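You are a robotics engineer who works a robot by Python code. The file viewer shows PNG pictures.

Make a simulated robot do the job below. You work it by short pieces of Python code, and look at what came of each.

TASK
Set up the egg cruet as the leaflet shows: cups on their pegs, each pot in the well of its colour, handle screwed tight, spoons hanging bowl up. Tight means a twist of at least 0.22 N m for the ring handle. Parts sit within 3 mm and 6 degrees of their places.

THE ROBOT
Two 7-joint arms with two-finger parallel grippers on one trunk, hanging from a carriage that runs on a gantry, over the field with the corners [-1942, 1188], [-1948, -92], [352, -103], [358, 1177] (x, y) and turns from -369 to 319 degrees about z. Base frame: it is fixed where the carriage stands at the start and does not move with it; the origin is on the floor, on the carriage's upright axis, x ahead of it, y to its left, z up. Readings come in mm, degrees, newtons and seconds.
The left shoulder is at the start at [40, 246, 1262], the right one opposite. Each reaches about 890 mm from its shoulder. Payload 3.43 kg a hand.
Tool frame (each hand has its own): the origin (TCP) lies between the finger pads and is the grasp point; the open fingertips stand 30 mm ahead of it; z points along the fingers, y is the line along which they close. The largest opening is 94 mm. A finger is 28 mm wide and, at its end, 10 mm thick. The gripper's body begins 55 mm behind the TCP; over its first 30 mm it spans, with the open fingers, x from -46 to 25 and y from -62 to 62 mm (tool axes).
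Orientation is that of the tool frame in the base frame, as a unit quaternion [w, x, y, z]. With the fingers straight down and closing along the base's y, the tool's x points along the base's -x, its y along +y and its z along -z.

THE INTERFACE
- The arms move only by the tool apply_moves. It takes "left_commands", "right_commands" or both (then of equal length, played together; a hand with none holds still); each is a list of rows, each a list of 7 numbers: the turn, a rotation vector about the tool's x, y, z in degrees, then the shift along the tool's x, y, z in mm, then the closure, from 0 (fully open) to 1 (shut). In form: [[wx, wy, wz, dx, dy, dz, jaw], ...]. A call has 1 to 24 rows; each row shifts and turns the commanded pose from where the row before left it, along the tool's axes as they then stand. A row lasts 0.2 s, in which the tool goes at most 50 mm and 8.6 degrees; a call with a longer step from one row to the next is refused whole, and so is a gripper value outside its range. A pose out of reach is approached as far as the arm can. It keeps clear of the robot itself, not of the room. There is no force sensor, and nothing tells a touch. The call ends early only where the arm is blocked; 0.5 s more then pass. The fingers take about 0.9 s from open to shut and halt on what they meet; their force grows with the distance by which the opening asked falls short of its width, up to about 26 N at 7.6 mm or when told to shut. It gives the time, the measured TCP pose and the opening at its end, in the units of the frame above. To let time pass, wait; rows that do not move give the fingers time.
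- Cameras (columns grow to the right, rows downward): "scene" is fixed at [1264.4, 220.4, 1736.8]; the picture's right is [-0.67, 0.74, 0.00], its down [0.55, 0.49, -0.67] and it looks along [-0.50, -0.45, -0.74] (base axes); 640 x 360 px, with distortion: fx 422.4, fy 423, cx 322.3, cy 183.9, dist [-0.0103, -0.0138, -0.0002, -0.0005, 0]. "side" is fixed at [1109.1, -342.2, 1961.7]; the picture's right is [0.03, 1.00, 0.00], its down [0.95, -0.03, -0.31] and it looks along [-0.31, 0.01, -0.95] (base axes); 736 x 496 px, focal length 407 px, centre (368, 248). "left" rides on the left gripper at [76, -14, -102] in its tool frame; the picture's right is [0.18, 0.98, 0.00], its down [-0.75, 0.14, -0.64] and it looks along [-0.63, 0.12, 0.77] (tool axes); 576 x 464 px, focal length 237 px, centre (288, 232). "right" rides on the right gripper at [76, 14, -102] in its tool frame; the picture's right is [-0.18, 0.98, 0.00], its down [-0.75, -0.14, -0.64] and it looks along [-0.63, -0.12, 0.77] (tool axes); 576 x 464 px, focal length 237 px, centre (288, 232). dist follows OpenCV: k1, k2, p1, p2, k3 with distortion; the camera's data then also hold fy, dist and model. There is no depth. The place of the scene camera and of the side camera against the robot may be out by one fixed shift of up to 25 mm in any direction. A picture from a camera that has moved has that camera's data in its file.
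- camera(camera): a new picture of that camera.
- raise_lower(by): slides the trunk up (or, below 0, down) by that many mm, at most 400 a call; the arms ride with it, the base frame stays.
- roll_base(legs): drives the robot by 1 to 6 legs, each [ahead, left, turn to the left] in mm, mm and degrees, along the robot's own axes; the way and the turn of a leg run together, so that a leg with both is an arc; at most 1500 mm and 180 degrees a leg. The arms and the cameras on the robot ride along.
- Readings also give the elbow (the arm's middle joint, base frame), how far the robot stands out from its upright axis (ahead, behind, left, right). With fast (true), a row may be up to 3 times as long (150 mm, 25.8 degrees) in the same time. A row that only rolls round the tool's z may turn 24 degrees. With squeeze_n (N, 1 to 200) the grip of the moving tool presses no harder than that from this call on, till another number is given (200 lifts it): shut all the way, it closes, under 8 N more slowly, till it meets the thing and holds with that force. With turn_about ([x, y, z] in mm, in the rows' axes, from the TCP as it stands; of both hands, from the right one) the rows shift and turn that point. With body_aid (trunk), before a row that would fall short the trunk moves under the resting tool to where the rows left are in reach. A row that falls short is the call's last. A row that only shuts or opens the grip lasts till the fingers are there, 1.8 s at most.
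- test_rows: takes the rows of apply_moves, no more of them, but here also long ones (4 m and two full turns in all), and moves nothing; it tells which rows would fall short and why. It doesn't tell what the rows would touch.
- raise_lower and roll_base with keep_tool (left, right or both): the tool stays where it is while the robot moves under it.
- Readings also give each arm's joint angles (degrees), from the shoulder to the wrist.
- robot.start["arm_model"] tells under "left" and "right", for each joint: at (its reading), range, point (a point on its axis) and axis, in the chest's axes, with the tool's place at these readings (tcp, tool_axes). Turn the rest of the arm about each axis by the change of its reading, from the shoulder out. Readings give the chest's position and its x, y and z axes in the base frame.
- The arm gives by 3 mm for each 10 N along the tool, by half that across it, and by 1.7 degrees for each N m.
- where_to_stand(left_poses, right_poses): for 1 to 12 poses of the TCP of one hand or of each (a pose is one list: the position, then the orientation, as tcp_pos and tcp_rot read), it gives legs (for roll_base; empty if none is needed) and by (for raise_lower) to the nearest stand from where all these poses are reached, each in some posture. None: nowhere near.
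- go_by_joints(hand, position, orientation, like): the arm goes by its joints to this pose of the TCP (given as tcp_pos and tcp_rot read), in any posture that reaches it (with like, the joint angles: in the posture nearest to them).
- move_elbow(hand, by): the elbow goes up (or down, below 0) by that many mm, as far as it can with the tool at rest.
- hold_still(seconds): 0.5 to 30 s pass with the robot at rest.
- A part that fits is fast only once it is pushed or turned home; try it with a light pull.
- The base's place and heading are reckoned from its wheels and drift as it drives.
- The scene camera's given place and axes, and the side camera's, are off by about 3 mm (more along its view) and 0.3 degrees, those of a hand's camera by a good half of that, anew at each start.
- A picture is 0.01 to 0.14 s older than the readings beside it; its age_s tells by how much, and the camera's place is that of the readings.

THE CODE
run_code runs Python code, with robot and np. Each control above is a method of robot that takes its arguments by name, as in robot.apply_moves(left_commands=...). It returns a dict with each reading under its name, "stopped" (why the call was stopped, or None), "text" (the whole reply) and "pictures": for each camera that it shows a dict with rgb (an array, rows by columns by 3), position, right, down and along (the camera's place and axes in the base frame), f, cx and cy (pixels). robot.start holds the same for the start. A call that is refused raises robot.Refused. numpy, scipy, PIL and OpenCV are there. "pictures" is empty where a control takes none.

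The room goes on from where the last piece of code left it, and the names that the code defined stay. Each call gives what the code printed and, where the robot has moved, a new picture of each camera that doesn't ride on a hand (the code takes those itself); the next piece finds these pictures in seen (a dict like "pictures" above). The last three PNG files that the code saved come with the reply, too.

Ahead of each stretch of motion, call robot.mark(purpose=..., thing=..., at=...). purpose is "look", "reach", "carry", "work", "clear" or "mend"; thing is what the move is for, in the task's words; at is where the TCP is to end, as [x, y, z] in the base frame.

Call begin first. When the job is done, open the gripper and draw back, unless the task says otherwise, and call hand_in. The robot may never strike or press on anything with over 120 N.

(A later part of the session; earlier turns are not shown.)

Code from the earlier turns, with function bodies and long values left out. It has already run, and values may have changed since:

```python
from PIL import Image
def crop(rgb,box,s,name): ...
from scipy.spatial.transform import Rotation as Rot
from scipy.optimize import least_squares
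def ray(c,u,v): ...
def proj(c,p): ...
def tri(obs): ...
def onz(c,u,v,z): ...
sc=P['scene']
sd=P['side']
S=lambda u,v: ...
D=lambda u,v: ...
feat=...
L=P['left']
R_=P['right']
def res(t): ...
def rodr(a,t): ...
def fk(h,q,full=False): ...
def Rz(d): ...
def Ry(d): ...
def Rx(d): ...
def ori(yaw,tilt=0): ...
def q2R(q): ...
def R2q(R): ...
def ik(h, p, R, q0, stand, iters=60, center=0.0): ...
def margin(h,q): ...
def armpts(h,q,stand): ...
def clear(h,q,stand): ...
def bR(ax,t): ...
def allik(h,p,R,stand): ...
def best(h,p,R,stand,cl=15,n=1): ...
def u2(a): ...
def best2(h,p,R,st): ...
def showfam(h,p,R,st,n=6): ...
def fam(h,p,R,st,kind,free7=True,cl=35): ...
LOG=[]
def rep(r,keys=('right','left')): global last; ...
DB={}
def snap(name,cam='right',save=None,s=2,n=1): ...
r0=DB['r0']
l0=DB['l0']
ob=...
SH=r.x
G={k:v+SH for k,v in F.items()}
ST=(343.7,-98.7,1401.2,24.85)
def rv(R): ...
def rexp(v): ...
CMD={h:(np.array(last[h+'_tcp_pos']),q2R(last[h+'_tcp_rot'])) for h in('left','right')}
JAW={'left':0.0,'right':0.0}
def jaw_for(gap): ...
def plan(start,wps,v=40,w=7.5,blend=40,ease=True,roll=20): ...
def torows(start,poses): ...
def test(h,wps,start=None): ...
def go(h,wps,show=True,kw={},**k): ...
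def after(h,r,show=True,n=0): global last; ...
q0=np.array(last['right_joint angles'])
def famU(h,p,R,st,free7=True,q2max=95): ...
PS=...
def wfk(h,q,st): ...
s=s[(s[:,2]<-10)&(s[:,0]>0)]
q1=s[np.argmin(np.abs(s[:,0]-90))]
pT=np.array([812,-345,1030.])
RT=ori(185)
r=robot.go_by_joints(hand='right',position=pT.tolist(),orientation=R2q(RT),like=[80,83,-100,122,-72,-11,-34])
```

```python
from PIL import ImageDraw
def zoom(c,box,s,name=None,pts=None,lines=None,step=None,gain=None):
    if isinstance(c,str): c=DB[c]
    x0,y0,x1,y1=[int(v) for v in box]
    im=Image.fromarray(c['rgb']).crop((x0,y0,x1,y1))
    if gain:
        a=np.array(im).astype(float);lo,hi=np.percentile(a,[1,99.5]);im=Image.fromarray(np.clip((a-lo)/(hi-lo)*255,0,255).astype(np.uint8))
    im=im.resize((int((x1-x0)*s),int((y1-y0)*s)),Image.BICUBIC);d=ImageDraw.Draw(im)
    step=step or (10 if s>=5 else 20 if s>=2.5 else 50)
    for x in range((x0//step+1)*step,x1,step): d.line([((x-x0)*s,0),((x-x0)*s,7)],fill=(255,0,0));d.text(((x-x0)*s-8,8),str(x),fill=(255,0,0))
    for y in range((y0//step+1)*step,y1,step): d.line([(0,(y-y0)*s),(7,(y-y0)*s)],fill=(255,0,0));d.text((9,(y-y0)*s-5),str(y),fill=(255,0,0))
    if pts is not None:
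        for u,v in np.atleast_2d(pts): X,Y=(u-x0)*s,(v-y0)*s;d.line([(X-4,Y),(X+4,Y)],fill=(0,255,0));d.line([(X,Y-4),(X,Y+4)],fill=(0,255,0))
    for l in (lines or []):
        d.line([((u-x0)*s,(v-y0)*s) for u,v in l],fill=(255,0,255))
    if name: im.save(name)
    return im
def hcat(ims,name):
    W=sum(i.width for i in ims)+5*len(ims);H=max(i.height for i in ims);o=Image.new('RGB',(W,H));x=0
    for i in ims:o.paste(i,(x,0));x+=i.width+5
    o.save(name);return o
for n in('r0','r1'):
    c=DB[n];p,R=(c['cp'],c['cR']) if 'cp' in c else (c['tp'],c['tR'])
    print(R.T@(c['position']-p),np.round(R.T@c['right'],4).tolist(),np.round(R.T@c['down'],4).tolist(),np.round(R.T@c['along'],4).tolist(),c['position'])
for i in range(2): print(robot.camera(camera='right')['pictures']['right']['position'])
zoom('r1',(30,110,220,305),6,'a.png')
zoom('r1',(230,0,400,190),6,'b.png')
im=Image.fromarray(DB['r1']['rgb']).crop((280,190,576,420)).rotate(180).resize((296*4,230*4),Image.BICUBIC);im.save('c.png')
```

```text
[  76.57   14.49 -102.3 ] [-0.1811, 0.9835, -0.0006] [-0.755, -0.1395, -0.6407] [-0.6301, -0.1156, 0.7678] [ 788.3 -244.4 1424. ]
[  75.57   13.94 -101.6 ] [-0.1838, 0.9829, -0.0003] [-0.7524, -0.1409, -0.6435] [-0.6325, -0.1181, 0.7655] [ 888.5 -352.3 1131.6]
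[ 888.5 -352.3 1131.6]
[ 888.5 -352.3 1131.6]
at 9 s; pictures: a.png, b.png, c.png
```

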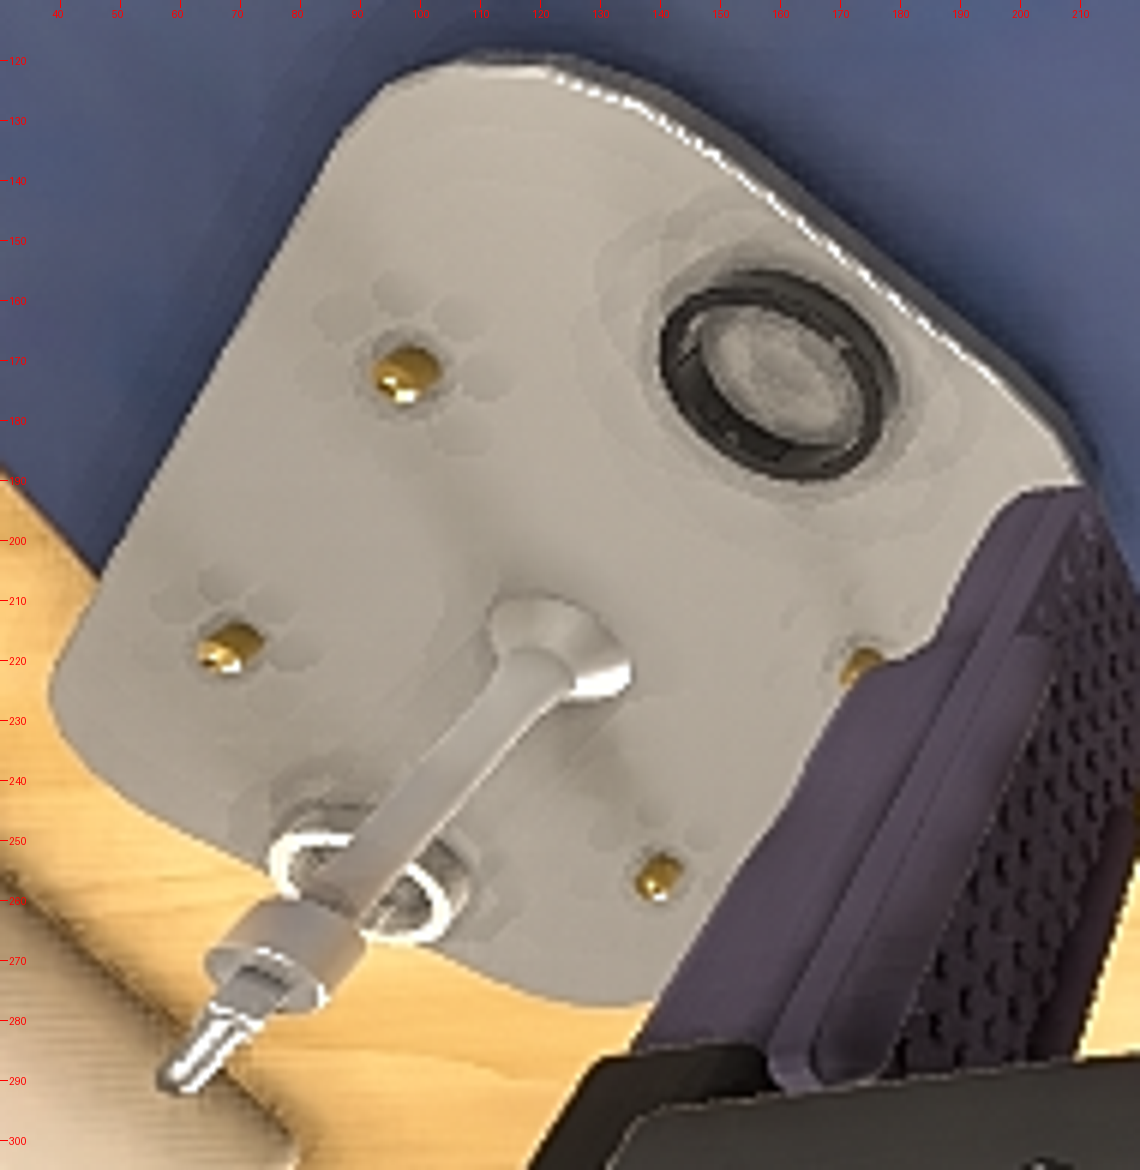

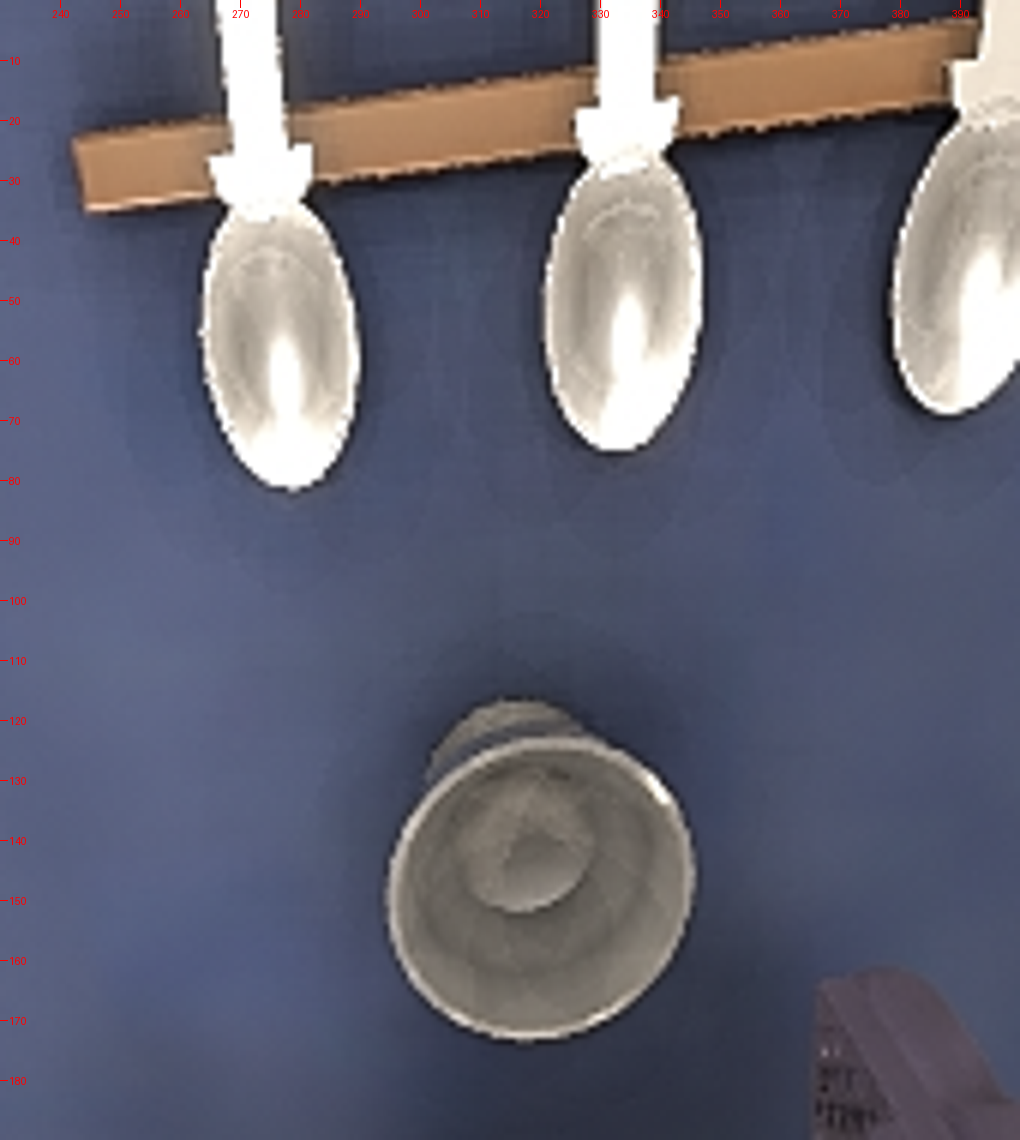

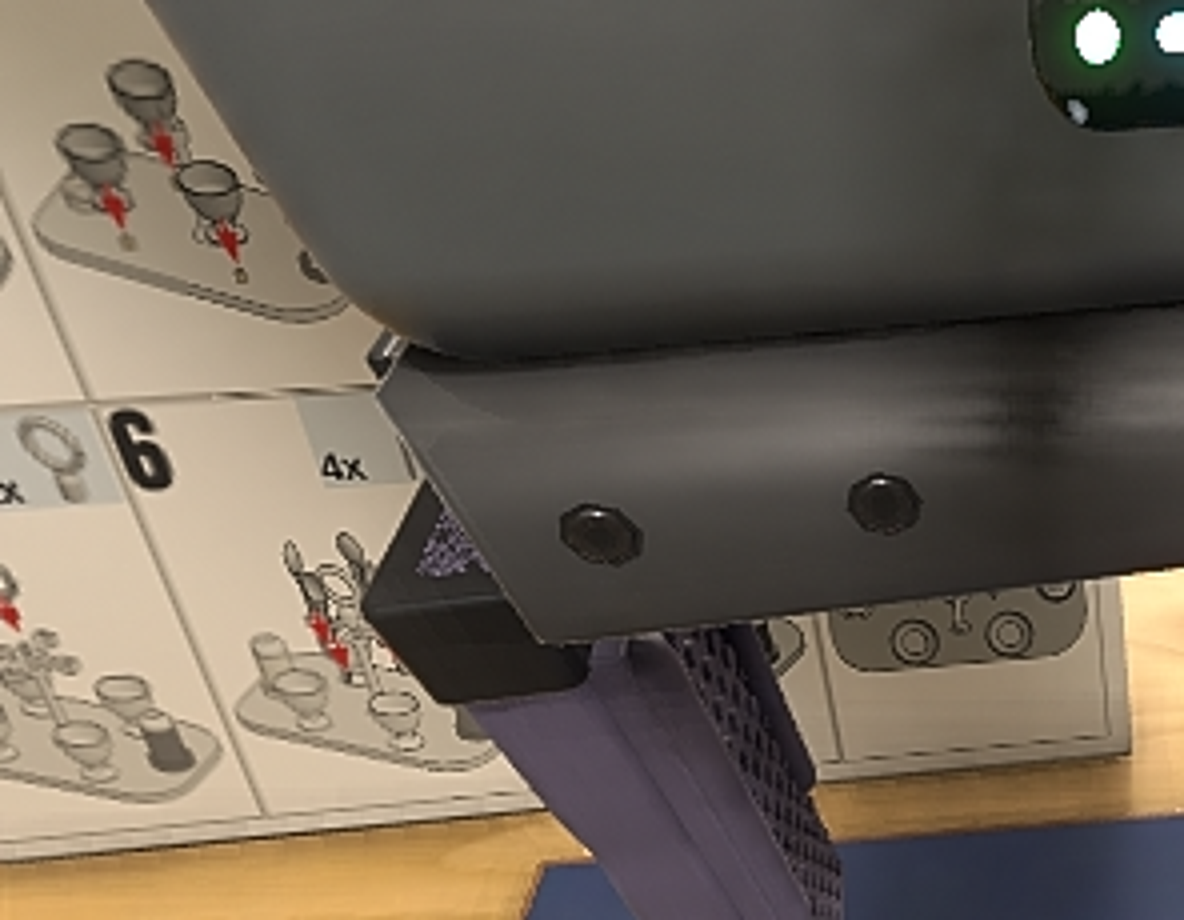

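```python
from scipy.ndimage import map_coordinates,gaussian_filter
DB['sc0']=dict(sc,position=sc['position']+SH,cam='scene');DB['sd0']=dict(sd,position=sd['position']+SH,cam='side')
def basis(n):
    n=np.array(n,float);n/=np.linalg.norm(n);a=np.cross(n,[0,0,1.]) if abs(n[2])<0.9 else np.cross([0,1.,0],n);a/=np.linalg.norm(a);return a,np.cross(n,a)
def circ(c,r,n=(0,0,1),th=None):
    a,b=basis(n);th=np.linspace(0,2*np.pi,73) if th is None else np.radians(th)
    return np.array(c,float)+r*(np.outer(np.cos(th),a)+np.outer(np.sin(th),b))
def samp(c,uv):
    im=c['rgb'].astype(float);return np.stack([map_coordinates(im[...,k],[uv[...,1]-0.5,uv[...,0]-0.5],order=1,mode='nearest') for k in range(3)],-1)
def edges(c,uv,nrm,w=2.5,pol=0,thr=6):
    ts=np.arange(-w,w+1e-6,0.1);X=uv[:,None]+ts[None,:,None]*nrm[:,None]
    g=samp(c,X+0.6*nrm[:,None])-samp(c,X-0.6*nrm[:,None])
    m=np.linalg.norm(g,axis=-1) if pol==0 else pol*g.sum(-1)/1.7
    m=gaussian_filter(m,(0,2));i=m.argmax(1);ok=(i>0)&(i<len(ts)-1)&(m.max(1)>thr)
    return (uv+ts[i][:,None]*nrm)[ok]
def circ_edges(c,cen,r,n=(0,0,1),th=None,**k):
    th=np.arange(0,360,6.) if th is None else np.array(th,float)
    uv=proj(c,circ(cen,r,n,th));t=proj(c,circ(cen,r,n,th+1))-uv;nr=np.c_[t[:,1],-t[:,0]];nr/=np.linalg.norm(nr,axis=1)[:,None]
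    nr*=np.sign(np.einsum('ij,ij->i',nr,uv-proj(c,cen)))[:,None]
    return edges(c,uv,nr,**k)
def circ_res(c,E,cen,r,n=(0,0,1)):
    uv=proj(c,circ(cen,r,n,np.arange(0,361,2.)))
    return poly_res(E,uv,proj(c,cen))
def poly_res(E,uv,inside=None):
    A=uv[:-1];B=uv[1:];D=B-A;L2=(D**2).sum(1)+1e-12
    t=np.clip(((E[:,None]-A[None])*D[None]).sum(-1)/L2,0,1);Q=A[None]+t[...,None]*D[None];dd=np.linalg.norm(E[:,None]-Q,axis=-1);i=dd.argmin(1);k=np.arange(len(E))
    sg=np.sign(D[i,0]*(E-A[i])[:,1]-D[i,1]*(E-A[i])[:,0])
    return dd[k,i]*sg
def fit_circle(views,cen,r,z=None,rr=None,w=(4,2,1.5),pol=0,th=None,n=(0,0,1)):
    x=np.r_[cen,r].astype(float)
    for ww in w:
        Es=[circ_edges(DB[v] if isinstance(v,str) else v,x[:3],x[3],n,th=th,w=ww,pol=pol) for v in views]
        def f(y):
            o=[circ_res(DB[v] if isinstance(v,str) else v,E,y[:3],y[3],n) for v,E in zip(views,Es)]
            if z is not None:o.append([(y[2]-z)*30])
            if rr is not None:o.append([(y[3]-rr)*30])
            return np.concatenate(o)
        s=least_squares(f,x,loss='soft_l1',f_scale=0.3);x=s.x
    return x,np.median(np.abs(s.fun)),Es
r1=DB['r1']
p=onz(r1,320.2,148,925.6);print(p)
x,e,Es=fit_circle(['r1'],p,22.5,z=925.6,pol=-1);print(x,e)
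x0,e,E0=fit_circle(['r0'],onz(r0,208.5,26,925.6),22.5,z=925.6,pol=-1,w=(2,1.5));print(x0,e)
x2,e,E2=fit_circle(['r0','r1'],x[:3],22.5,pol=-1,w=(2,1.5));print(x2,e)
hcat([zoom('r1',(285,110,355,180),8,pts=Es[0],lines=[proj(r1,circ(x[:3],x[3]))]),zoom('r0',(185,0,235,55),10,lines=[proj(r0,circ(x0[:3],x0[3]))])],'a.png')
for k,(u,v) in {'pegD':(98.0,172.3),'pegC':(68.3,218.0),'pegA':(139.8,256.2),'pegB':(173.7,221.3),'posttop':(59.3,290.3)}.items():
    a=feat[k];print(k,G[k],onz(r1,u,v,G[k][2]),*tri([(DB['sc0'],*a[0][1:]),(DB['sd0'],*a[1][1:]),(r1,u,v)]))
W=[((812,-369,945),ori(185)),((812,-369,1000),ori(185)),((700,-200,1020),ori(180)),((665,-109,1000),ori(172)),((665,-109,955),ori(172)),((665,-109,1010),ori(172)),((700,-200,1020),ori(180)),((771,-552,1000),ori(185)),((771,-552,935),ori(185)),((771,-552,1000),ori(185)),((740,-200,1030),ori(230)),((740,-54,955),ori(260))]
print(test('right',W))
```

```text
[ 808.99 -372.89  925.6 ]
[ 807.49 -372.7   925.6    22.38] 0.10509199078901106
[ 811.27 -369.57  925.6    22.98] 0.1387640427371839
[ 807.82 -372.61  926.44   22.29] 0.11046686112664308
pegD [ 795.8  -129.4   889.44] [ 791.86 -132.61  889.44] [ 793.35 -130.01  886.74] [1.19 1.9  2.49]
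pegC [740.12 -54.31 890.34] [736.91 -57.85 890.34] [737.76 -54.76 887.9 ] [0.9  1.81 2.25]
pegA [ 665.38 -109.34  891.12] [ 662.68 -114.31  891.12] [ 662.4  -110.37  888.02] [0.62 2.36 2.6 ]
pegB [ 720.73 -185.02  891.01] [ 719.27 -189.04  891.01] [ 718.57 -186.06  888.07] [0.67 1.76 1.67]
posttop [ 729.87 -120.07  997.15] [ 726.07 -121.74  997.15] [ 728.08 -120.75  996.26] [0.77 1.73 2.41]
every row is in reach
at 9 s; pictures: scene, side, a.png
```

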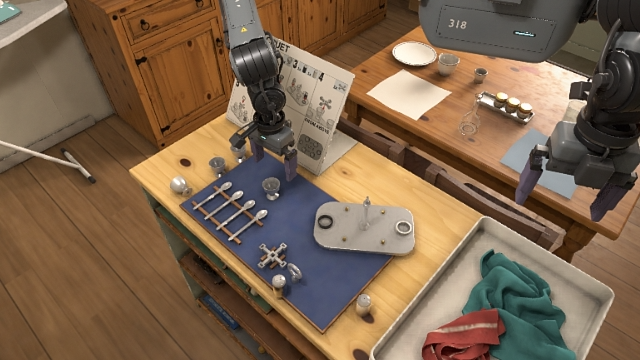

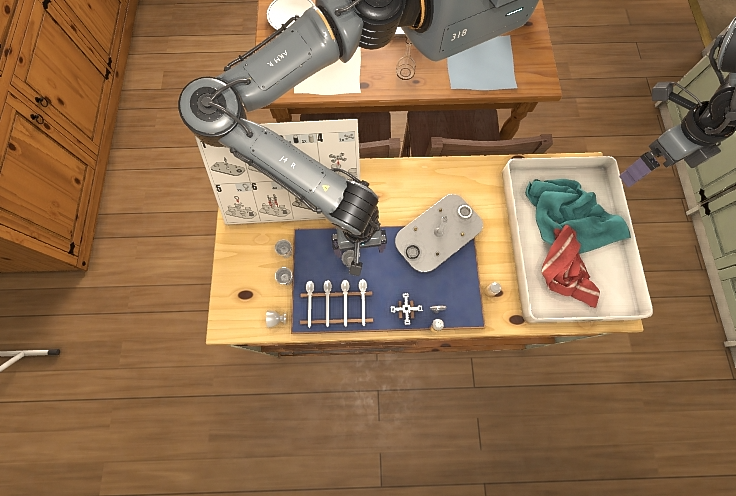

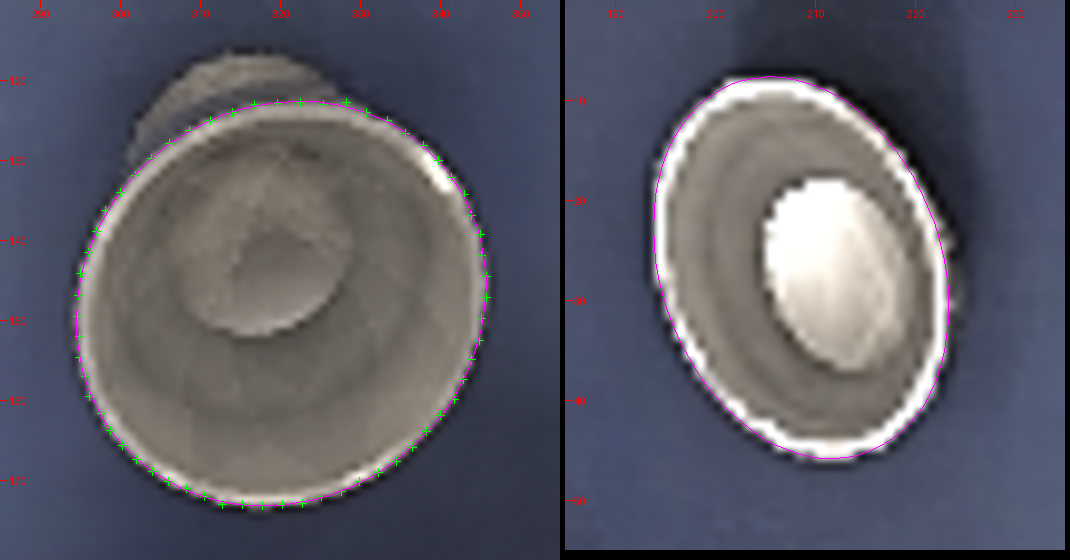

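```python
DB['rs']=dict(R_,cam='right');DB['ls']=dict(L,cam='left')
TC={'right':dict(position=np.array([76,14,-102.]),right=np.array([-0.1835,0.9830,0]),down=np.array([-0.7528,-0.1405,-0.6431]),along=np.array([-0.6322,-0.1180,0.7658]),f=236.9,cx=288.,cy=232.),
    'left':dict(position=np.array([76,-14,-102.]),right=np.array([0.1835,0.9830,0]),down=np.array([-0.7528,0.1405,-0.6431]),along=np.array([-0.6322,0.1180,0.7658]),f=236.9,cx=288.,cy=232.)}
tc=TC['right']
def box(y0,y1,z=30,w=14): return proj(tc,[[w,y0,z],[w,y1,z],[-w,y1,z],[-w,y0,z],[w,y0,z]])
hcat([zoom('rs',(165,180,240,290),8,lines=[box(-47,-57)],gain=1),zoom('rs',(355,150,430,260),8,lines=[box(47,57)],gain=1)],'a.png')
hcat([zoom('r1',(130,295,220,330),7,gain=1),zoom('r1',(340,270,440,305),7,gain=1)],'b.png')
```

```text
at 9 s; pictures: a.png, b.png
```

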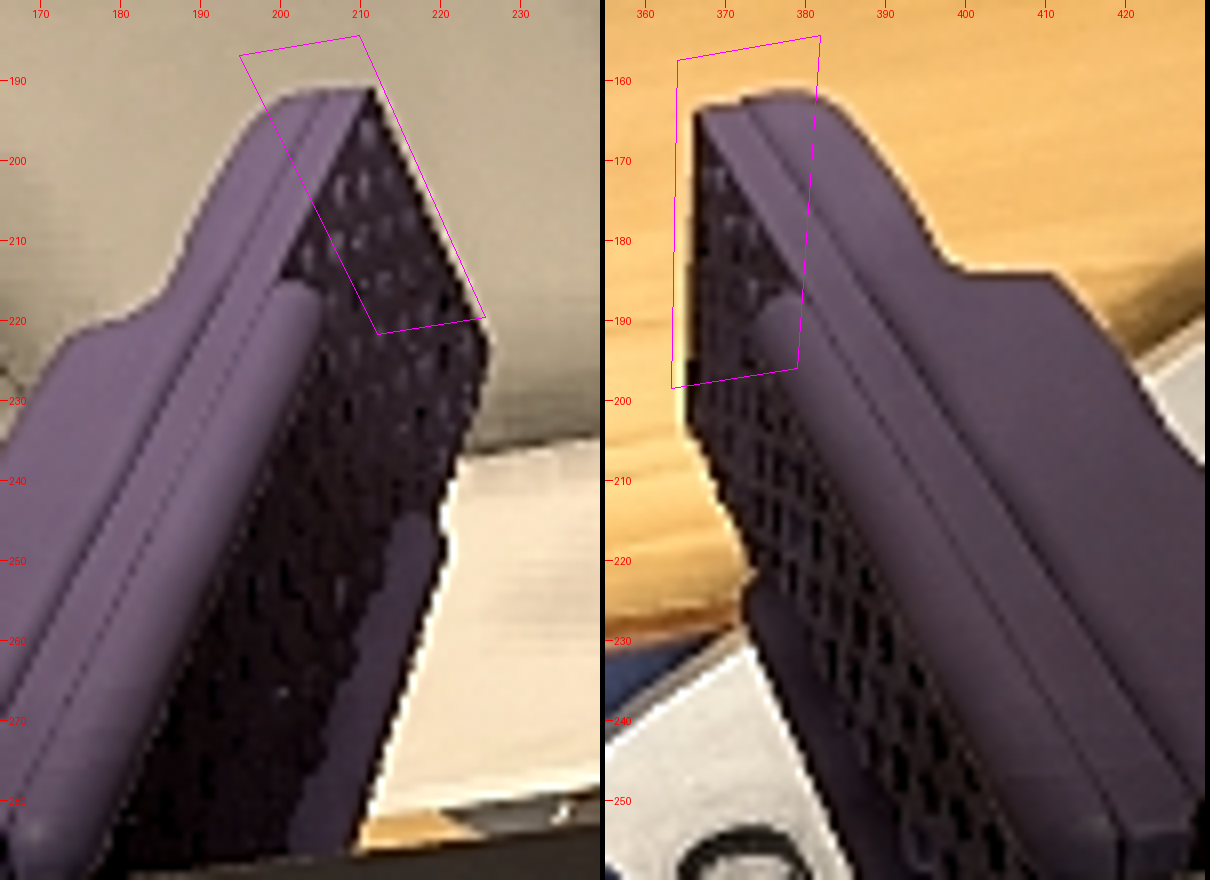

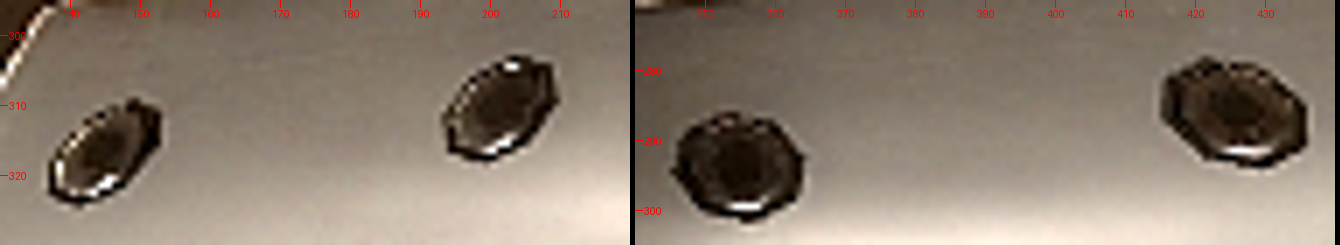

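```python
for h in TC:
    M=np.array([TC[h]['right'],TC[h]['down'],TC[h]['along']]).T;TC[h]['M']=Rot.from_matrix(M).as_matrix()
def toolpose(c):
    h=c['cam'];Mc=Rot.from_matrix(np.array([c['right'],c['down'],c['along']]).T).as_matrix()
    R1=Mc@TC[h]['M'].T;Rs=[R1]
    if 'tR' in c: Rs.append(c['tR'])
    if 'cR' in c and not c.get('contact') and np.degrees(np.linalg.norm(rv(c['cR']@R1.T)))<0.5: Rs.append(c['cR'])
    R=Rot.from_matrix(np.array(Rs)).mean().as_matrix()
    ps=[c['position']-R@TC[h]['position']]
    if 'tp' in c: ps.append(c['tp'])
    if 'cp' in c and not c.get('contact') and np.linalg.norm(c['cp']-np.mean(ps,0))<2.5: ps.append(c['cp'])
    return np.mean(ps,0),R
HE={'right':np.zeros(6),'left':np.zeros(6)}
DV={}
def toolcam(h,he=None):
    he=HE[h] if he is None else he;M=rexp(np.radians(he[3:]))@TC[h]['M']
    return dict(position=TC[h]['position']+he[:3],right=M[:,0],down=M[:,1],along=M[:,2],f=236.9,cx=288.,cy=232.)
def vpose(name,dv=None):
    c=DB[name];dv=DV.get(name,np.zeros(6)) if dv is None else dv
    if 'T' not in c: c['T']=toolpose(c)
    p,R=c['T'];return p+dv[:3],rexp(np.radians(dv[3:]))@R
def cam(name,dv=None,he=None):
    c=DB[name];dv=DV.get(name,np.zeros(6)) if dv is None else dv
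    if c['cam'] in TC:
        p,R=vpose(name,dv);t=toolcam(c['cam'],he)
        return dict(t,position=p+R@t['position'],right=R@t['right'],down=R@t['down'],along=R@t['along'],rgb=c['rgb'])
    D=rexp(np.radians(dv[3:]))
    return dict(c,position=c['position']+dv[:3],right=D@c['right'],down=D@c['down'],along=D@c['along'])
OBS=[]  # (view,landmark,u,v,sigma)
LM={k:v.copy() for k,v in G.items()}
use=['pegA','pegB','pegC','pegD','wellK','wellW','posttop','cup1','cup2','cup3','cross','pepper','salt','sp1tip','sp4tip','sp1bowl','sp4bowl']
for k in use:
    s=0.6 if k in('pepper','salt','posttop') else 0.3
    OBS+=[('sc0',k,*feat[k][0][1:],s),('sd0',k,*feat[k][1][1:],s)]
OBS+=[('r0',k,u/2,v/2,0.6) for c,k,u,v in ob if c is r0 and k!='cup1']+[('l0',k,u/2,v/2,1.0) for c,k,u,v in ob if c is l0]
OBS+=[('r0','cup1',*proj(r0,x0[:3]),0.3),('r1','cup1',*proj(r1,x[:3]),0.2)]
OBS+=[('r1',k,u,v,0.5) for k,(u,v) in {'pegD':(98.0,172.3),'pegC':(68.3,218.0),'pegA':(139.8,256.2),'posttop':(59.3,290.3),'sp4bowl':(276.5,57),'sp1bowl':(454,34.5)}.items()]
PADS={'right':[((1,-1),211.5,190.9),((-1,-1),226.25,223.1),((1,1),366.1,164.1),((-1,1),365.1,203.1)]}
FIXW={}
def BA(verbose=True,extra=None):
    views=sorted({o[0] for o in OBS});lms=sorted({o[1] for o in OBS})
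    vi={v:14+6*i for i,v in enumerate(views)};li={k:14+6*len(views)+3*i for i,k in enumerate(lms)}
    x0=np.r_[HE['right'],HE['left'],13.3,30,np.concatenate([DV.get(v,np.zeros(6)) for v in views]),np.concatenate([LM[k] for k in lms])]
    byv={v:[o for o in OBS if o[0]==v] for v in views}
    def f(x):
        he={'right':x[:6],'left':x[6:12]};o=[x[:12]/np.tile([1.8,1.8,1.8,.2,.2,.2],2),[(x[12]-13.5)/1,(x[13]-30)/0.6]]
        for h in PADS:
            t=toolcam(h,he[h])
            for (sx,sy),u,v in PADS[h]: o.append((proj(t,[sx*x[12],sy*47.05,x[13]])-[u,v])/0.5)
        for v in views:
            dv=x[vi[v]:vi[v]+6];h=DB[v]['cam']
            o.append(dv/(DB[v].get('sig',np.array([.5,.5,.5,.08,.08,.08])) if h in TC else np.array([10,10,10,.4,.4,.4])))
            c=cam(v,dv,he.get(h));Pw=np.array([x[li[b[1]]:li[b[1]]+3] for b in byv[v]])
            o.append(((np.atleast_2d(proj(c,Pw))-np.array([b[2:4] for b in byv[v]]))/np.array([b[4] for b in byv[v]])[:,None]).ravel())
        if extra: o.append(extra({k:x[li[k]:li[k]+3] for k in lms},he))
        return np.concatenate(o)
    s=least_squares(f,x0,loss='soft_l1',f_scale=2.0);x=s.x
    HE['right']=x[:6].copy();HE['left']=x[6:12].copy()
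    for v in views:DV[v]=x[vi[v]:vi[v]+6].copy()
    for k in lms:LM[k]=x[li[k]:li[k]+3].copy()
    sd_=np.sqrt(np.diag(np.linalg.pinv(s.jac.T@s.jac)))
    if verbose:
        print('HE',HE['right'],'sd',sd_[:6],'pad',x[12:14],'cost',s.cost,len(s.fun)-len(x))
        for v in views:
            c=cam(v);e=[(b[1],np.round(proj(c,LM[b[1]])-b[2:4],1).tolist()) for b in byv[v] if np.linalg.norm(proj(c,LM[b[1]])-b[2:4])>2*b[4]]
            print(v,DV[v],e)
        for k in lms: print(k,LM[k],sd_[li[k]:li[k]+3])
BA()
```

```text
HE [ 2.21 -0.33  2.17  0.04  0.06  0.05] sd [0.45 0.4  0.71 0.1  0.11 0.13] pad [13.25 29.72] cost 17.24831186963533 63
l0 [-0.1  -0.03 -0.04 -0.    0.02 -0.01] []
r0 [ 0.02 -0.05  0.08 -0.    0.    0.03] []
r1 [ 0.09  0.09 -0.04 -0.01  0.   -0.05] []
sc0 [-3.48 -2.38 -1.15  0.09 -0.16  0.11] []
sd0 [-0.83 -1.79 -0.86 -0.01 -0.07  0.06] [('sp4bowl', [0.1, 0.6])]
cross [ 945.73 -226.2   889.78] [0.86 0.88 2.35]
cup1 [ 810.15 -372.03  922.05] [0.71 0.55 1.86]
cup2 [ 770.6 -555.1  908.8] [1.53 1.84 3.22]
cup3 [ 848.76 -552.25  907.19] [1.03 1.59 2.81]
pegA [ 664.64 -111.54  887.18] [1.32 1.16 1.89]
pegB [ 720.4  -187.09  887.56] [1.43 1.04 2.6 ]
pegC [740.19 -56.26 887.68] [1.03 1.21 1.77]
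pegD [ 795.36 -131.26  886.55] [0.82 0.97 1.7 ]
pepper [ 991.98 -152.49  922.12] [1.12 1.14 2.48]
posttop [ 730.1  -121.84  995.41] [1.16 1.34 1.4 ]
salt [897.54  10.03 907.64] [1.21 1.39 2.47]
sp1bowl [ 877.18 -483.25  884.4 ] [0.75 1.57 2.8 ]
sp1tip [ 985.95 -484.35  883.37] [0.97 1.35 2.74]
sp4bowl [ 876.9  -340.59  884.16] [0.62 0.61 2.2 ]
sp4tip [ 985.68 -341.38  882.11] [0.87 0.97 2.51]
wellK [ 788.41 -199.58  889.11] [0.92 0.84 2.25]
wellW [671.66 -42.84 889.67] [1.74 1.39 2.7 ]
at 9 s; pictures: none, as the robot has not moved
```

```python
c1=LM['cup1'];R=ori(185)
robot.mark(purpose='reach',thing='egg cup',at=[810,-372,936])
r=go('right',[((c1[0],c1[1],980),R,jaw_for(68)),((c1[0],c1[1],936),R)],v=30,blend=25)
c,_=snap('r2','right','a.png',n=2)
C=cam('r2');x,e,Es=fit_circle([C],c1,22.3,z=c1[2],pol=-1);print(x,e)
x,e,Es=fit_circle([C],c1,22.3,rr=22.3,pol=-1);print(x,e,vpose('r2')[0])
```

```text
rows 5 t=10.5 right pos [810.9, -371.2, 935.9] err [ 0.75  0.83 -0.1 ] rot err [-0.12  0.11 -0.07] gap 68.2 q [61.7, 81.4, -98.6, 111.1, -56.7, -16.3, -45.0] el [686.6, -576.3, 1360.0] chest z 1402.4 stopped None
[ 810.41 -372.45  922.05   22.19] 0.10900345449044675
[ 810.01 -372.42  921.48   22.3 ] 0.10900115203538008 [ 810.11 -371.83  936.07]
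at 11 s; pictures: scene, side, a.png
```

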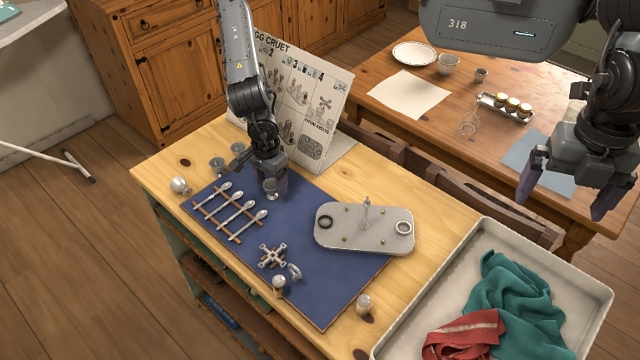

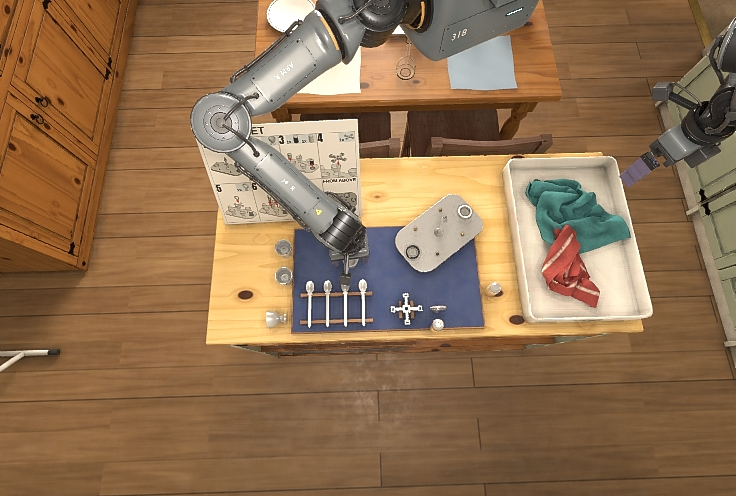

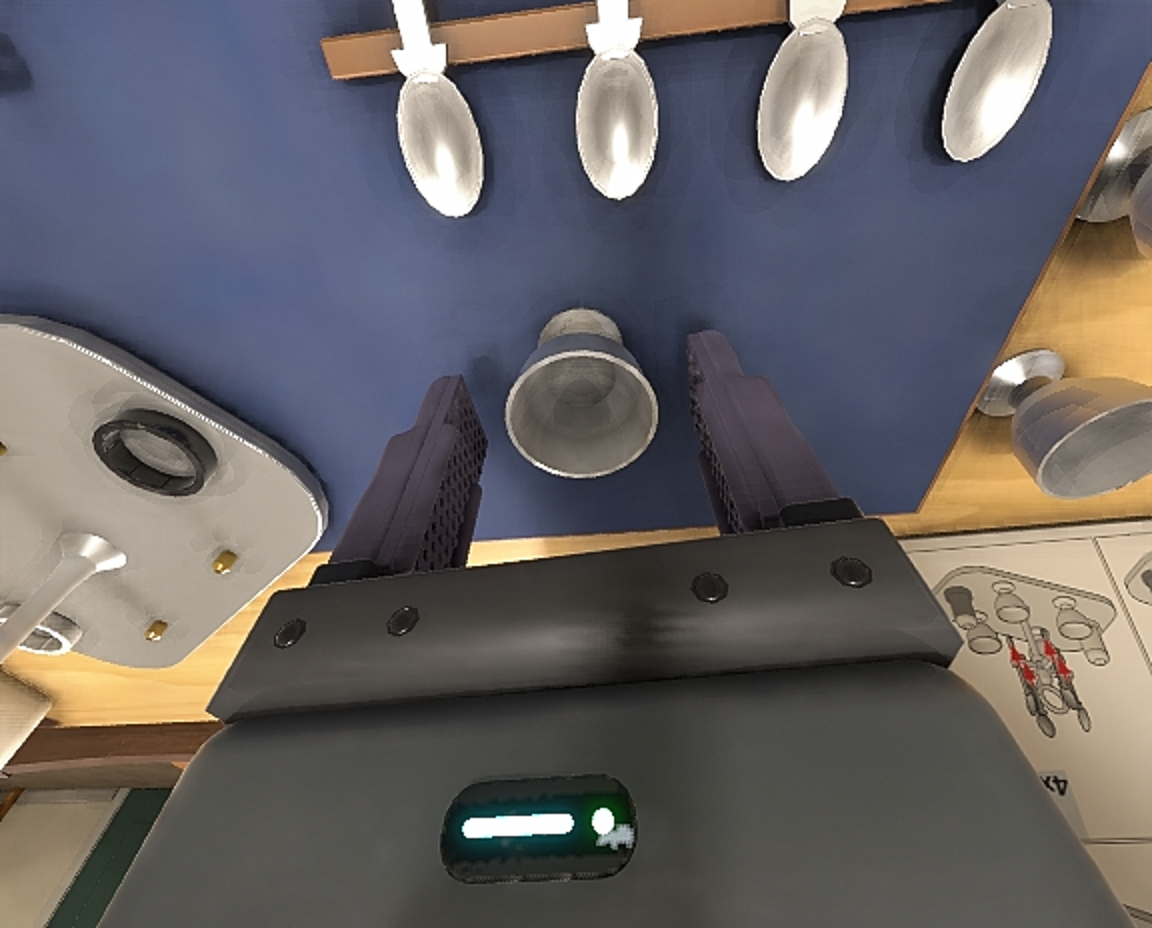

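```python
def grip(h,jaw,sq=None,show=True):
    kw={} if sq is None else {'squeeze_n':sq}
    r=robot.apply_moves(**{h+'_commands':[[0,0,0,0,0,0,jaw]]},**kw);JAW[h]=jaw;after(h,r,show,1);return r
r=grip('right',1.0,16)
c,_=snap('r3','right',n=2)
assert 38<r['right_finger_gap']<48
robot.mark(purpose='carry',thing='egg cup',at=[665,-111,947])
r=go('right',[((808,-368,988),ori(185)),((685,-225,995),ori(176)),((668,-150,985),ori(172))],v=38)
c,_=snap('r4','right','a.png',n=2)
tcm=dict(toolcam('right'))
for n in('r2','r3','r4'):
    x,e,Es=fit_circle([dict(tcm,rgb=DB[n]['rgb'])],[0,0,14],22.3,rr=22.25,pol=-1,th=np.r_[-60:61:5,120:241:5]+90);print(n,x,e)
```

```text
rows 1 t=12.1 right pos [810.9, -371.3, 935.6] err [ 0.75  0.73 -0.4 ] rot err [-0.12  0.11 -0.07] gap 45.1 q [61.6, 81.4, -98.6, 111.1, -56.6, -16.3, -45.0] el [686.6, -576.3, 1360.0] chest z 1402.4 stopped None
rows 10 t=14.6 right pos [668.6, -148.8, 984.4] err [ 0.6  1.2 -0.6] rot err [ 0.11 -0.12  0.09] gap 0.2 q [77.0, 43.0, -111.4, 131.4, -72.6, -27.1, 28.8] el [808.8, -384.6, 1335.0] chest z 1403.7 stopped None
r2 [ 0.    0.59 14.4  22.25] 0.10300993309707761
r3 [ 0.05  0.2  14.03 22.25] 0.0882723177663652
r4 [-5.02 -1.43 19.77 22.25] 0.2448638764930473
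at 15 s; pictures: scene, side, a.png
```

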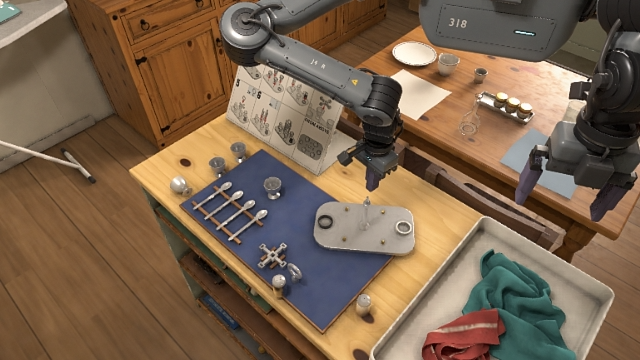

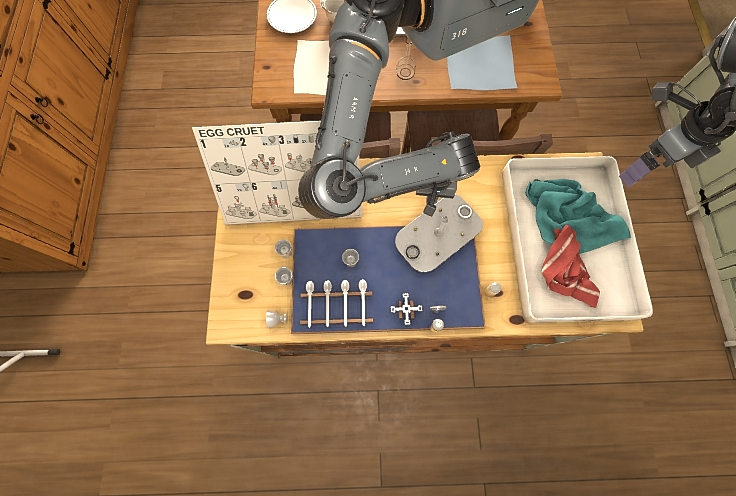

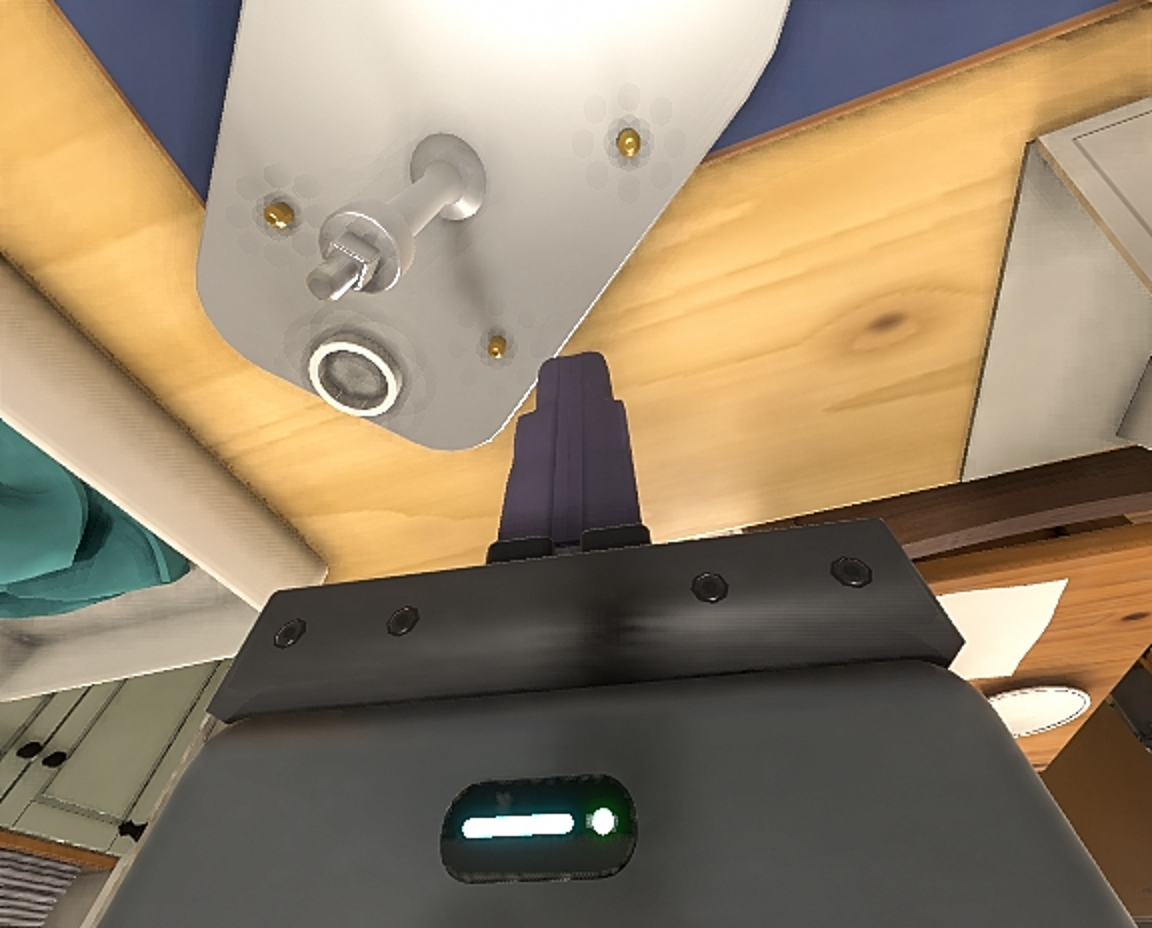

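```python
def fixed(tag):
    for k,n in(('scene','sc'),('side','sd')):
        c=robot.camera(camera=k)['pictures'][k];DB[n+tag]=dict(c,position=c['position']+SH,cam=k);DV[n+tag]=DV[n+'0'].copy()
fixed('1')
hcat([zoom('r2',(220,145,370,290),4.5),zoom('r3',(220,145,370,290),4.5)],'a.png')
hcat([zoom('sd0',(335,243,365,273),12),zoom('sd1',(335,243,365,273),12),zoom('sc0',(256,172,286,202),12),zoom('sc1',(256,172,286,202),12)],'b.png')
for t in '01':
    x,e,Es=fit_circle([cam('sd'+t)],LM['cup1'],22.3,z=922,pol=-1,w=(3,2,1.5));print(x,e)
```

```text
[ 810.91 -371.85  922.     23.53] 0.19623512619893657
[ 807.68 -371.06  922.     23.37] 0.1049183086284455
at 15 s; pictures: a.png, b.png
```

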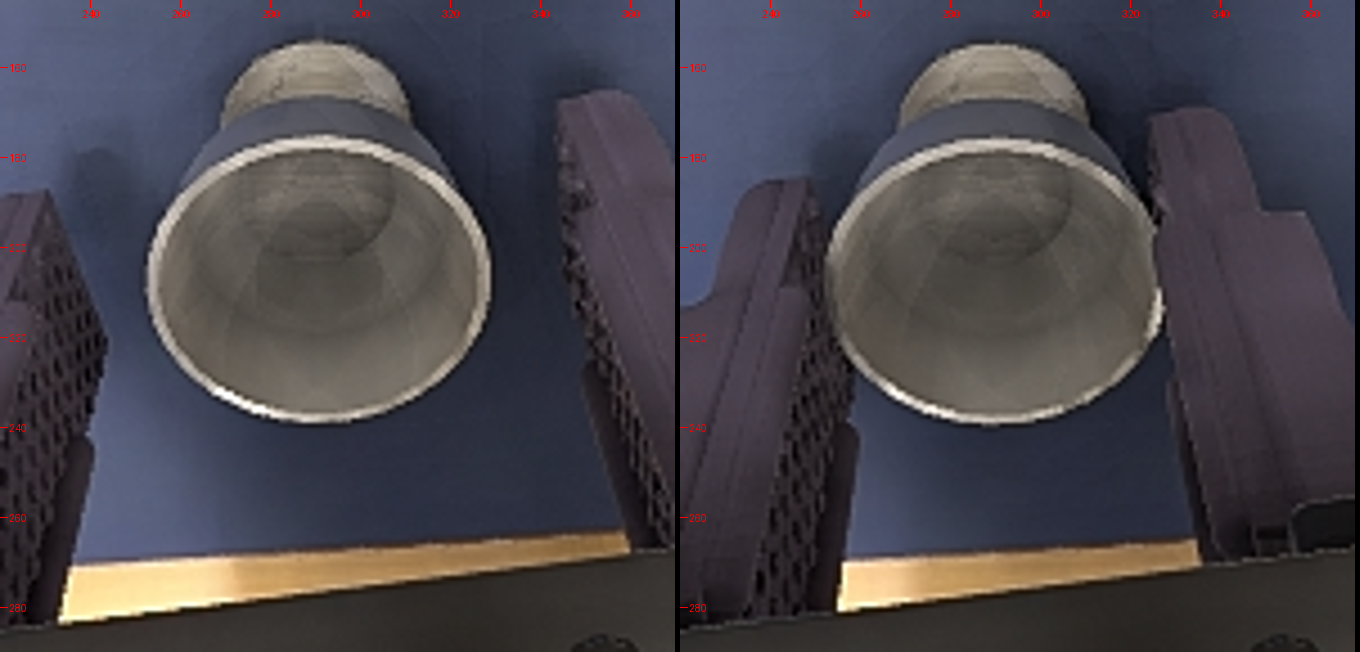

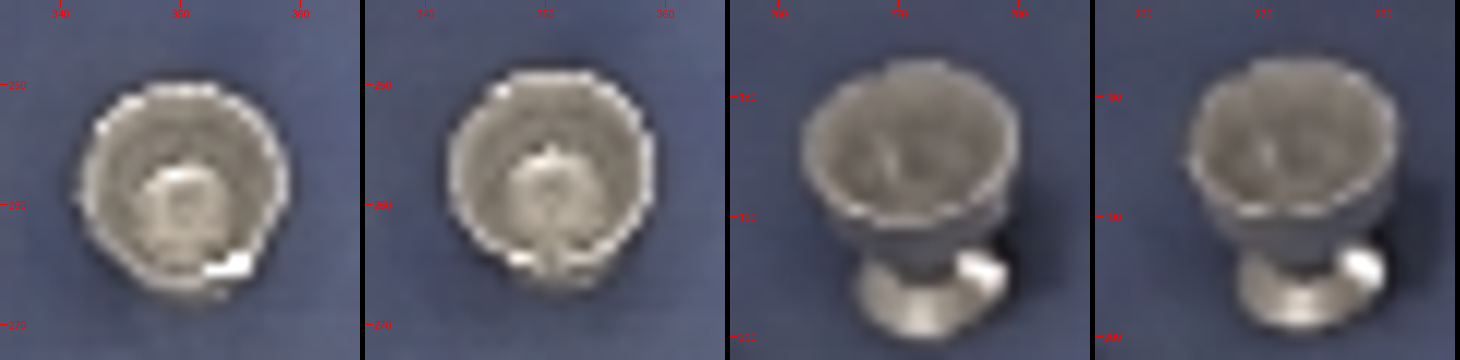

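```python
st=(np.array([c1[0],c1[1],936.]),ori(185),1.0)
for row in torows(st,plan(st,[((808,-368,988),ori(185)),((685,-225,995),ori(176)),((668,-150,985),ori(172))],v=38)): print(np.round(row[:6],2),repr(row[6]))
for l in LOG[-3:]: print(l['text'][:60].replace('\n',' '), l['right_finger_gap'])
print(last['text'])
zoom('r4',(120,55,340,220),6,'a.png')
zoom('r4',(145,95,215,160),14,'b.png')
```

```text
[  0.     0.     0.    -0.7   -1.63 -20.17] 1.0
[  0.     0.     0.42  -5.97  -9.11 -24.81] 1.0
[  0.     0.     1.57 -19.64 -27.16  -8.56] 1.0
[  0.     0.     1.76 -22.5  -29.12  -1.37] 1.0
[  0.     0.     1.76 -23.38 -28.42  -1.37] 1.0
[  0.     0.     1.76 -24.24 -27.74  -1.36] 0.9999999999999999
[  0.     0.     1.81 -20.99 -29.39   0.29] 1.0
[  0.     0.     1.85 -14.48 -32.39   3.12] 1.0
[  0.     0.     1.42  -8.77 -25.91   3.55] 1.0
[  0.     0.     0.66  -4.39 -12.     1.66] 1.0
time: 10.5 left_tcp_pos: [754.3, 220.0, 1293.6] left_tcp_rot 68.2
time: 12.1 left_tcp_pos: [754.3, 220.0, 1293.6] left_tcp_rot 45.1
time: 14.6 left_tcp_pos: [754.3, 219.9, 1293.5] left_tcp_rot 0.2
time: 14.6
left_tcp_pos: [754.3, 219.9, 1293.5]
left_tcp_rot: [0.0, -0.215, 0.977, 0.001]
left_finger_gap: 94.0
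left_joint angles: [121.7, 22.3, -108.2, 93.1, -83.3, 28.7, 157.7]
left_elbow: [493.4, 355.0, 1568.6]
right_tcp_pos: [668.6, -148.8, 984.4]
right_tcp_rot: [-0.001, 0.998, -0.069, 0.001]
right_finger_gap: 0.2
right_joint angles: [77.0, 43.0, -111.4, 131.4, -72.6, -27.1, 28.8]
right_elbow: [808.8, -384.6, 1335.0]
right joints allow a turn about the tool's z of: [140.0, -210.0]
trunk travel left (down, up): [-715.0, 66.0]
robot x, y, heading: [346.1, -97.8, 24.8]
stands out: [554.0, 94.0, 423.0, 532.0]
chest position: [345.3, -97.2, 1403.7]
chest axes: [[0.9079, 0.4193, 0.0], [-0.4193, 0.9079, 0.0], [0.0, -0.0001, 1.0]]
at 15 s; pictures: a.png, b.png
```

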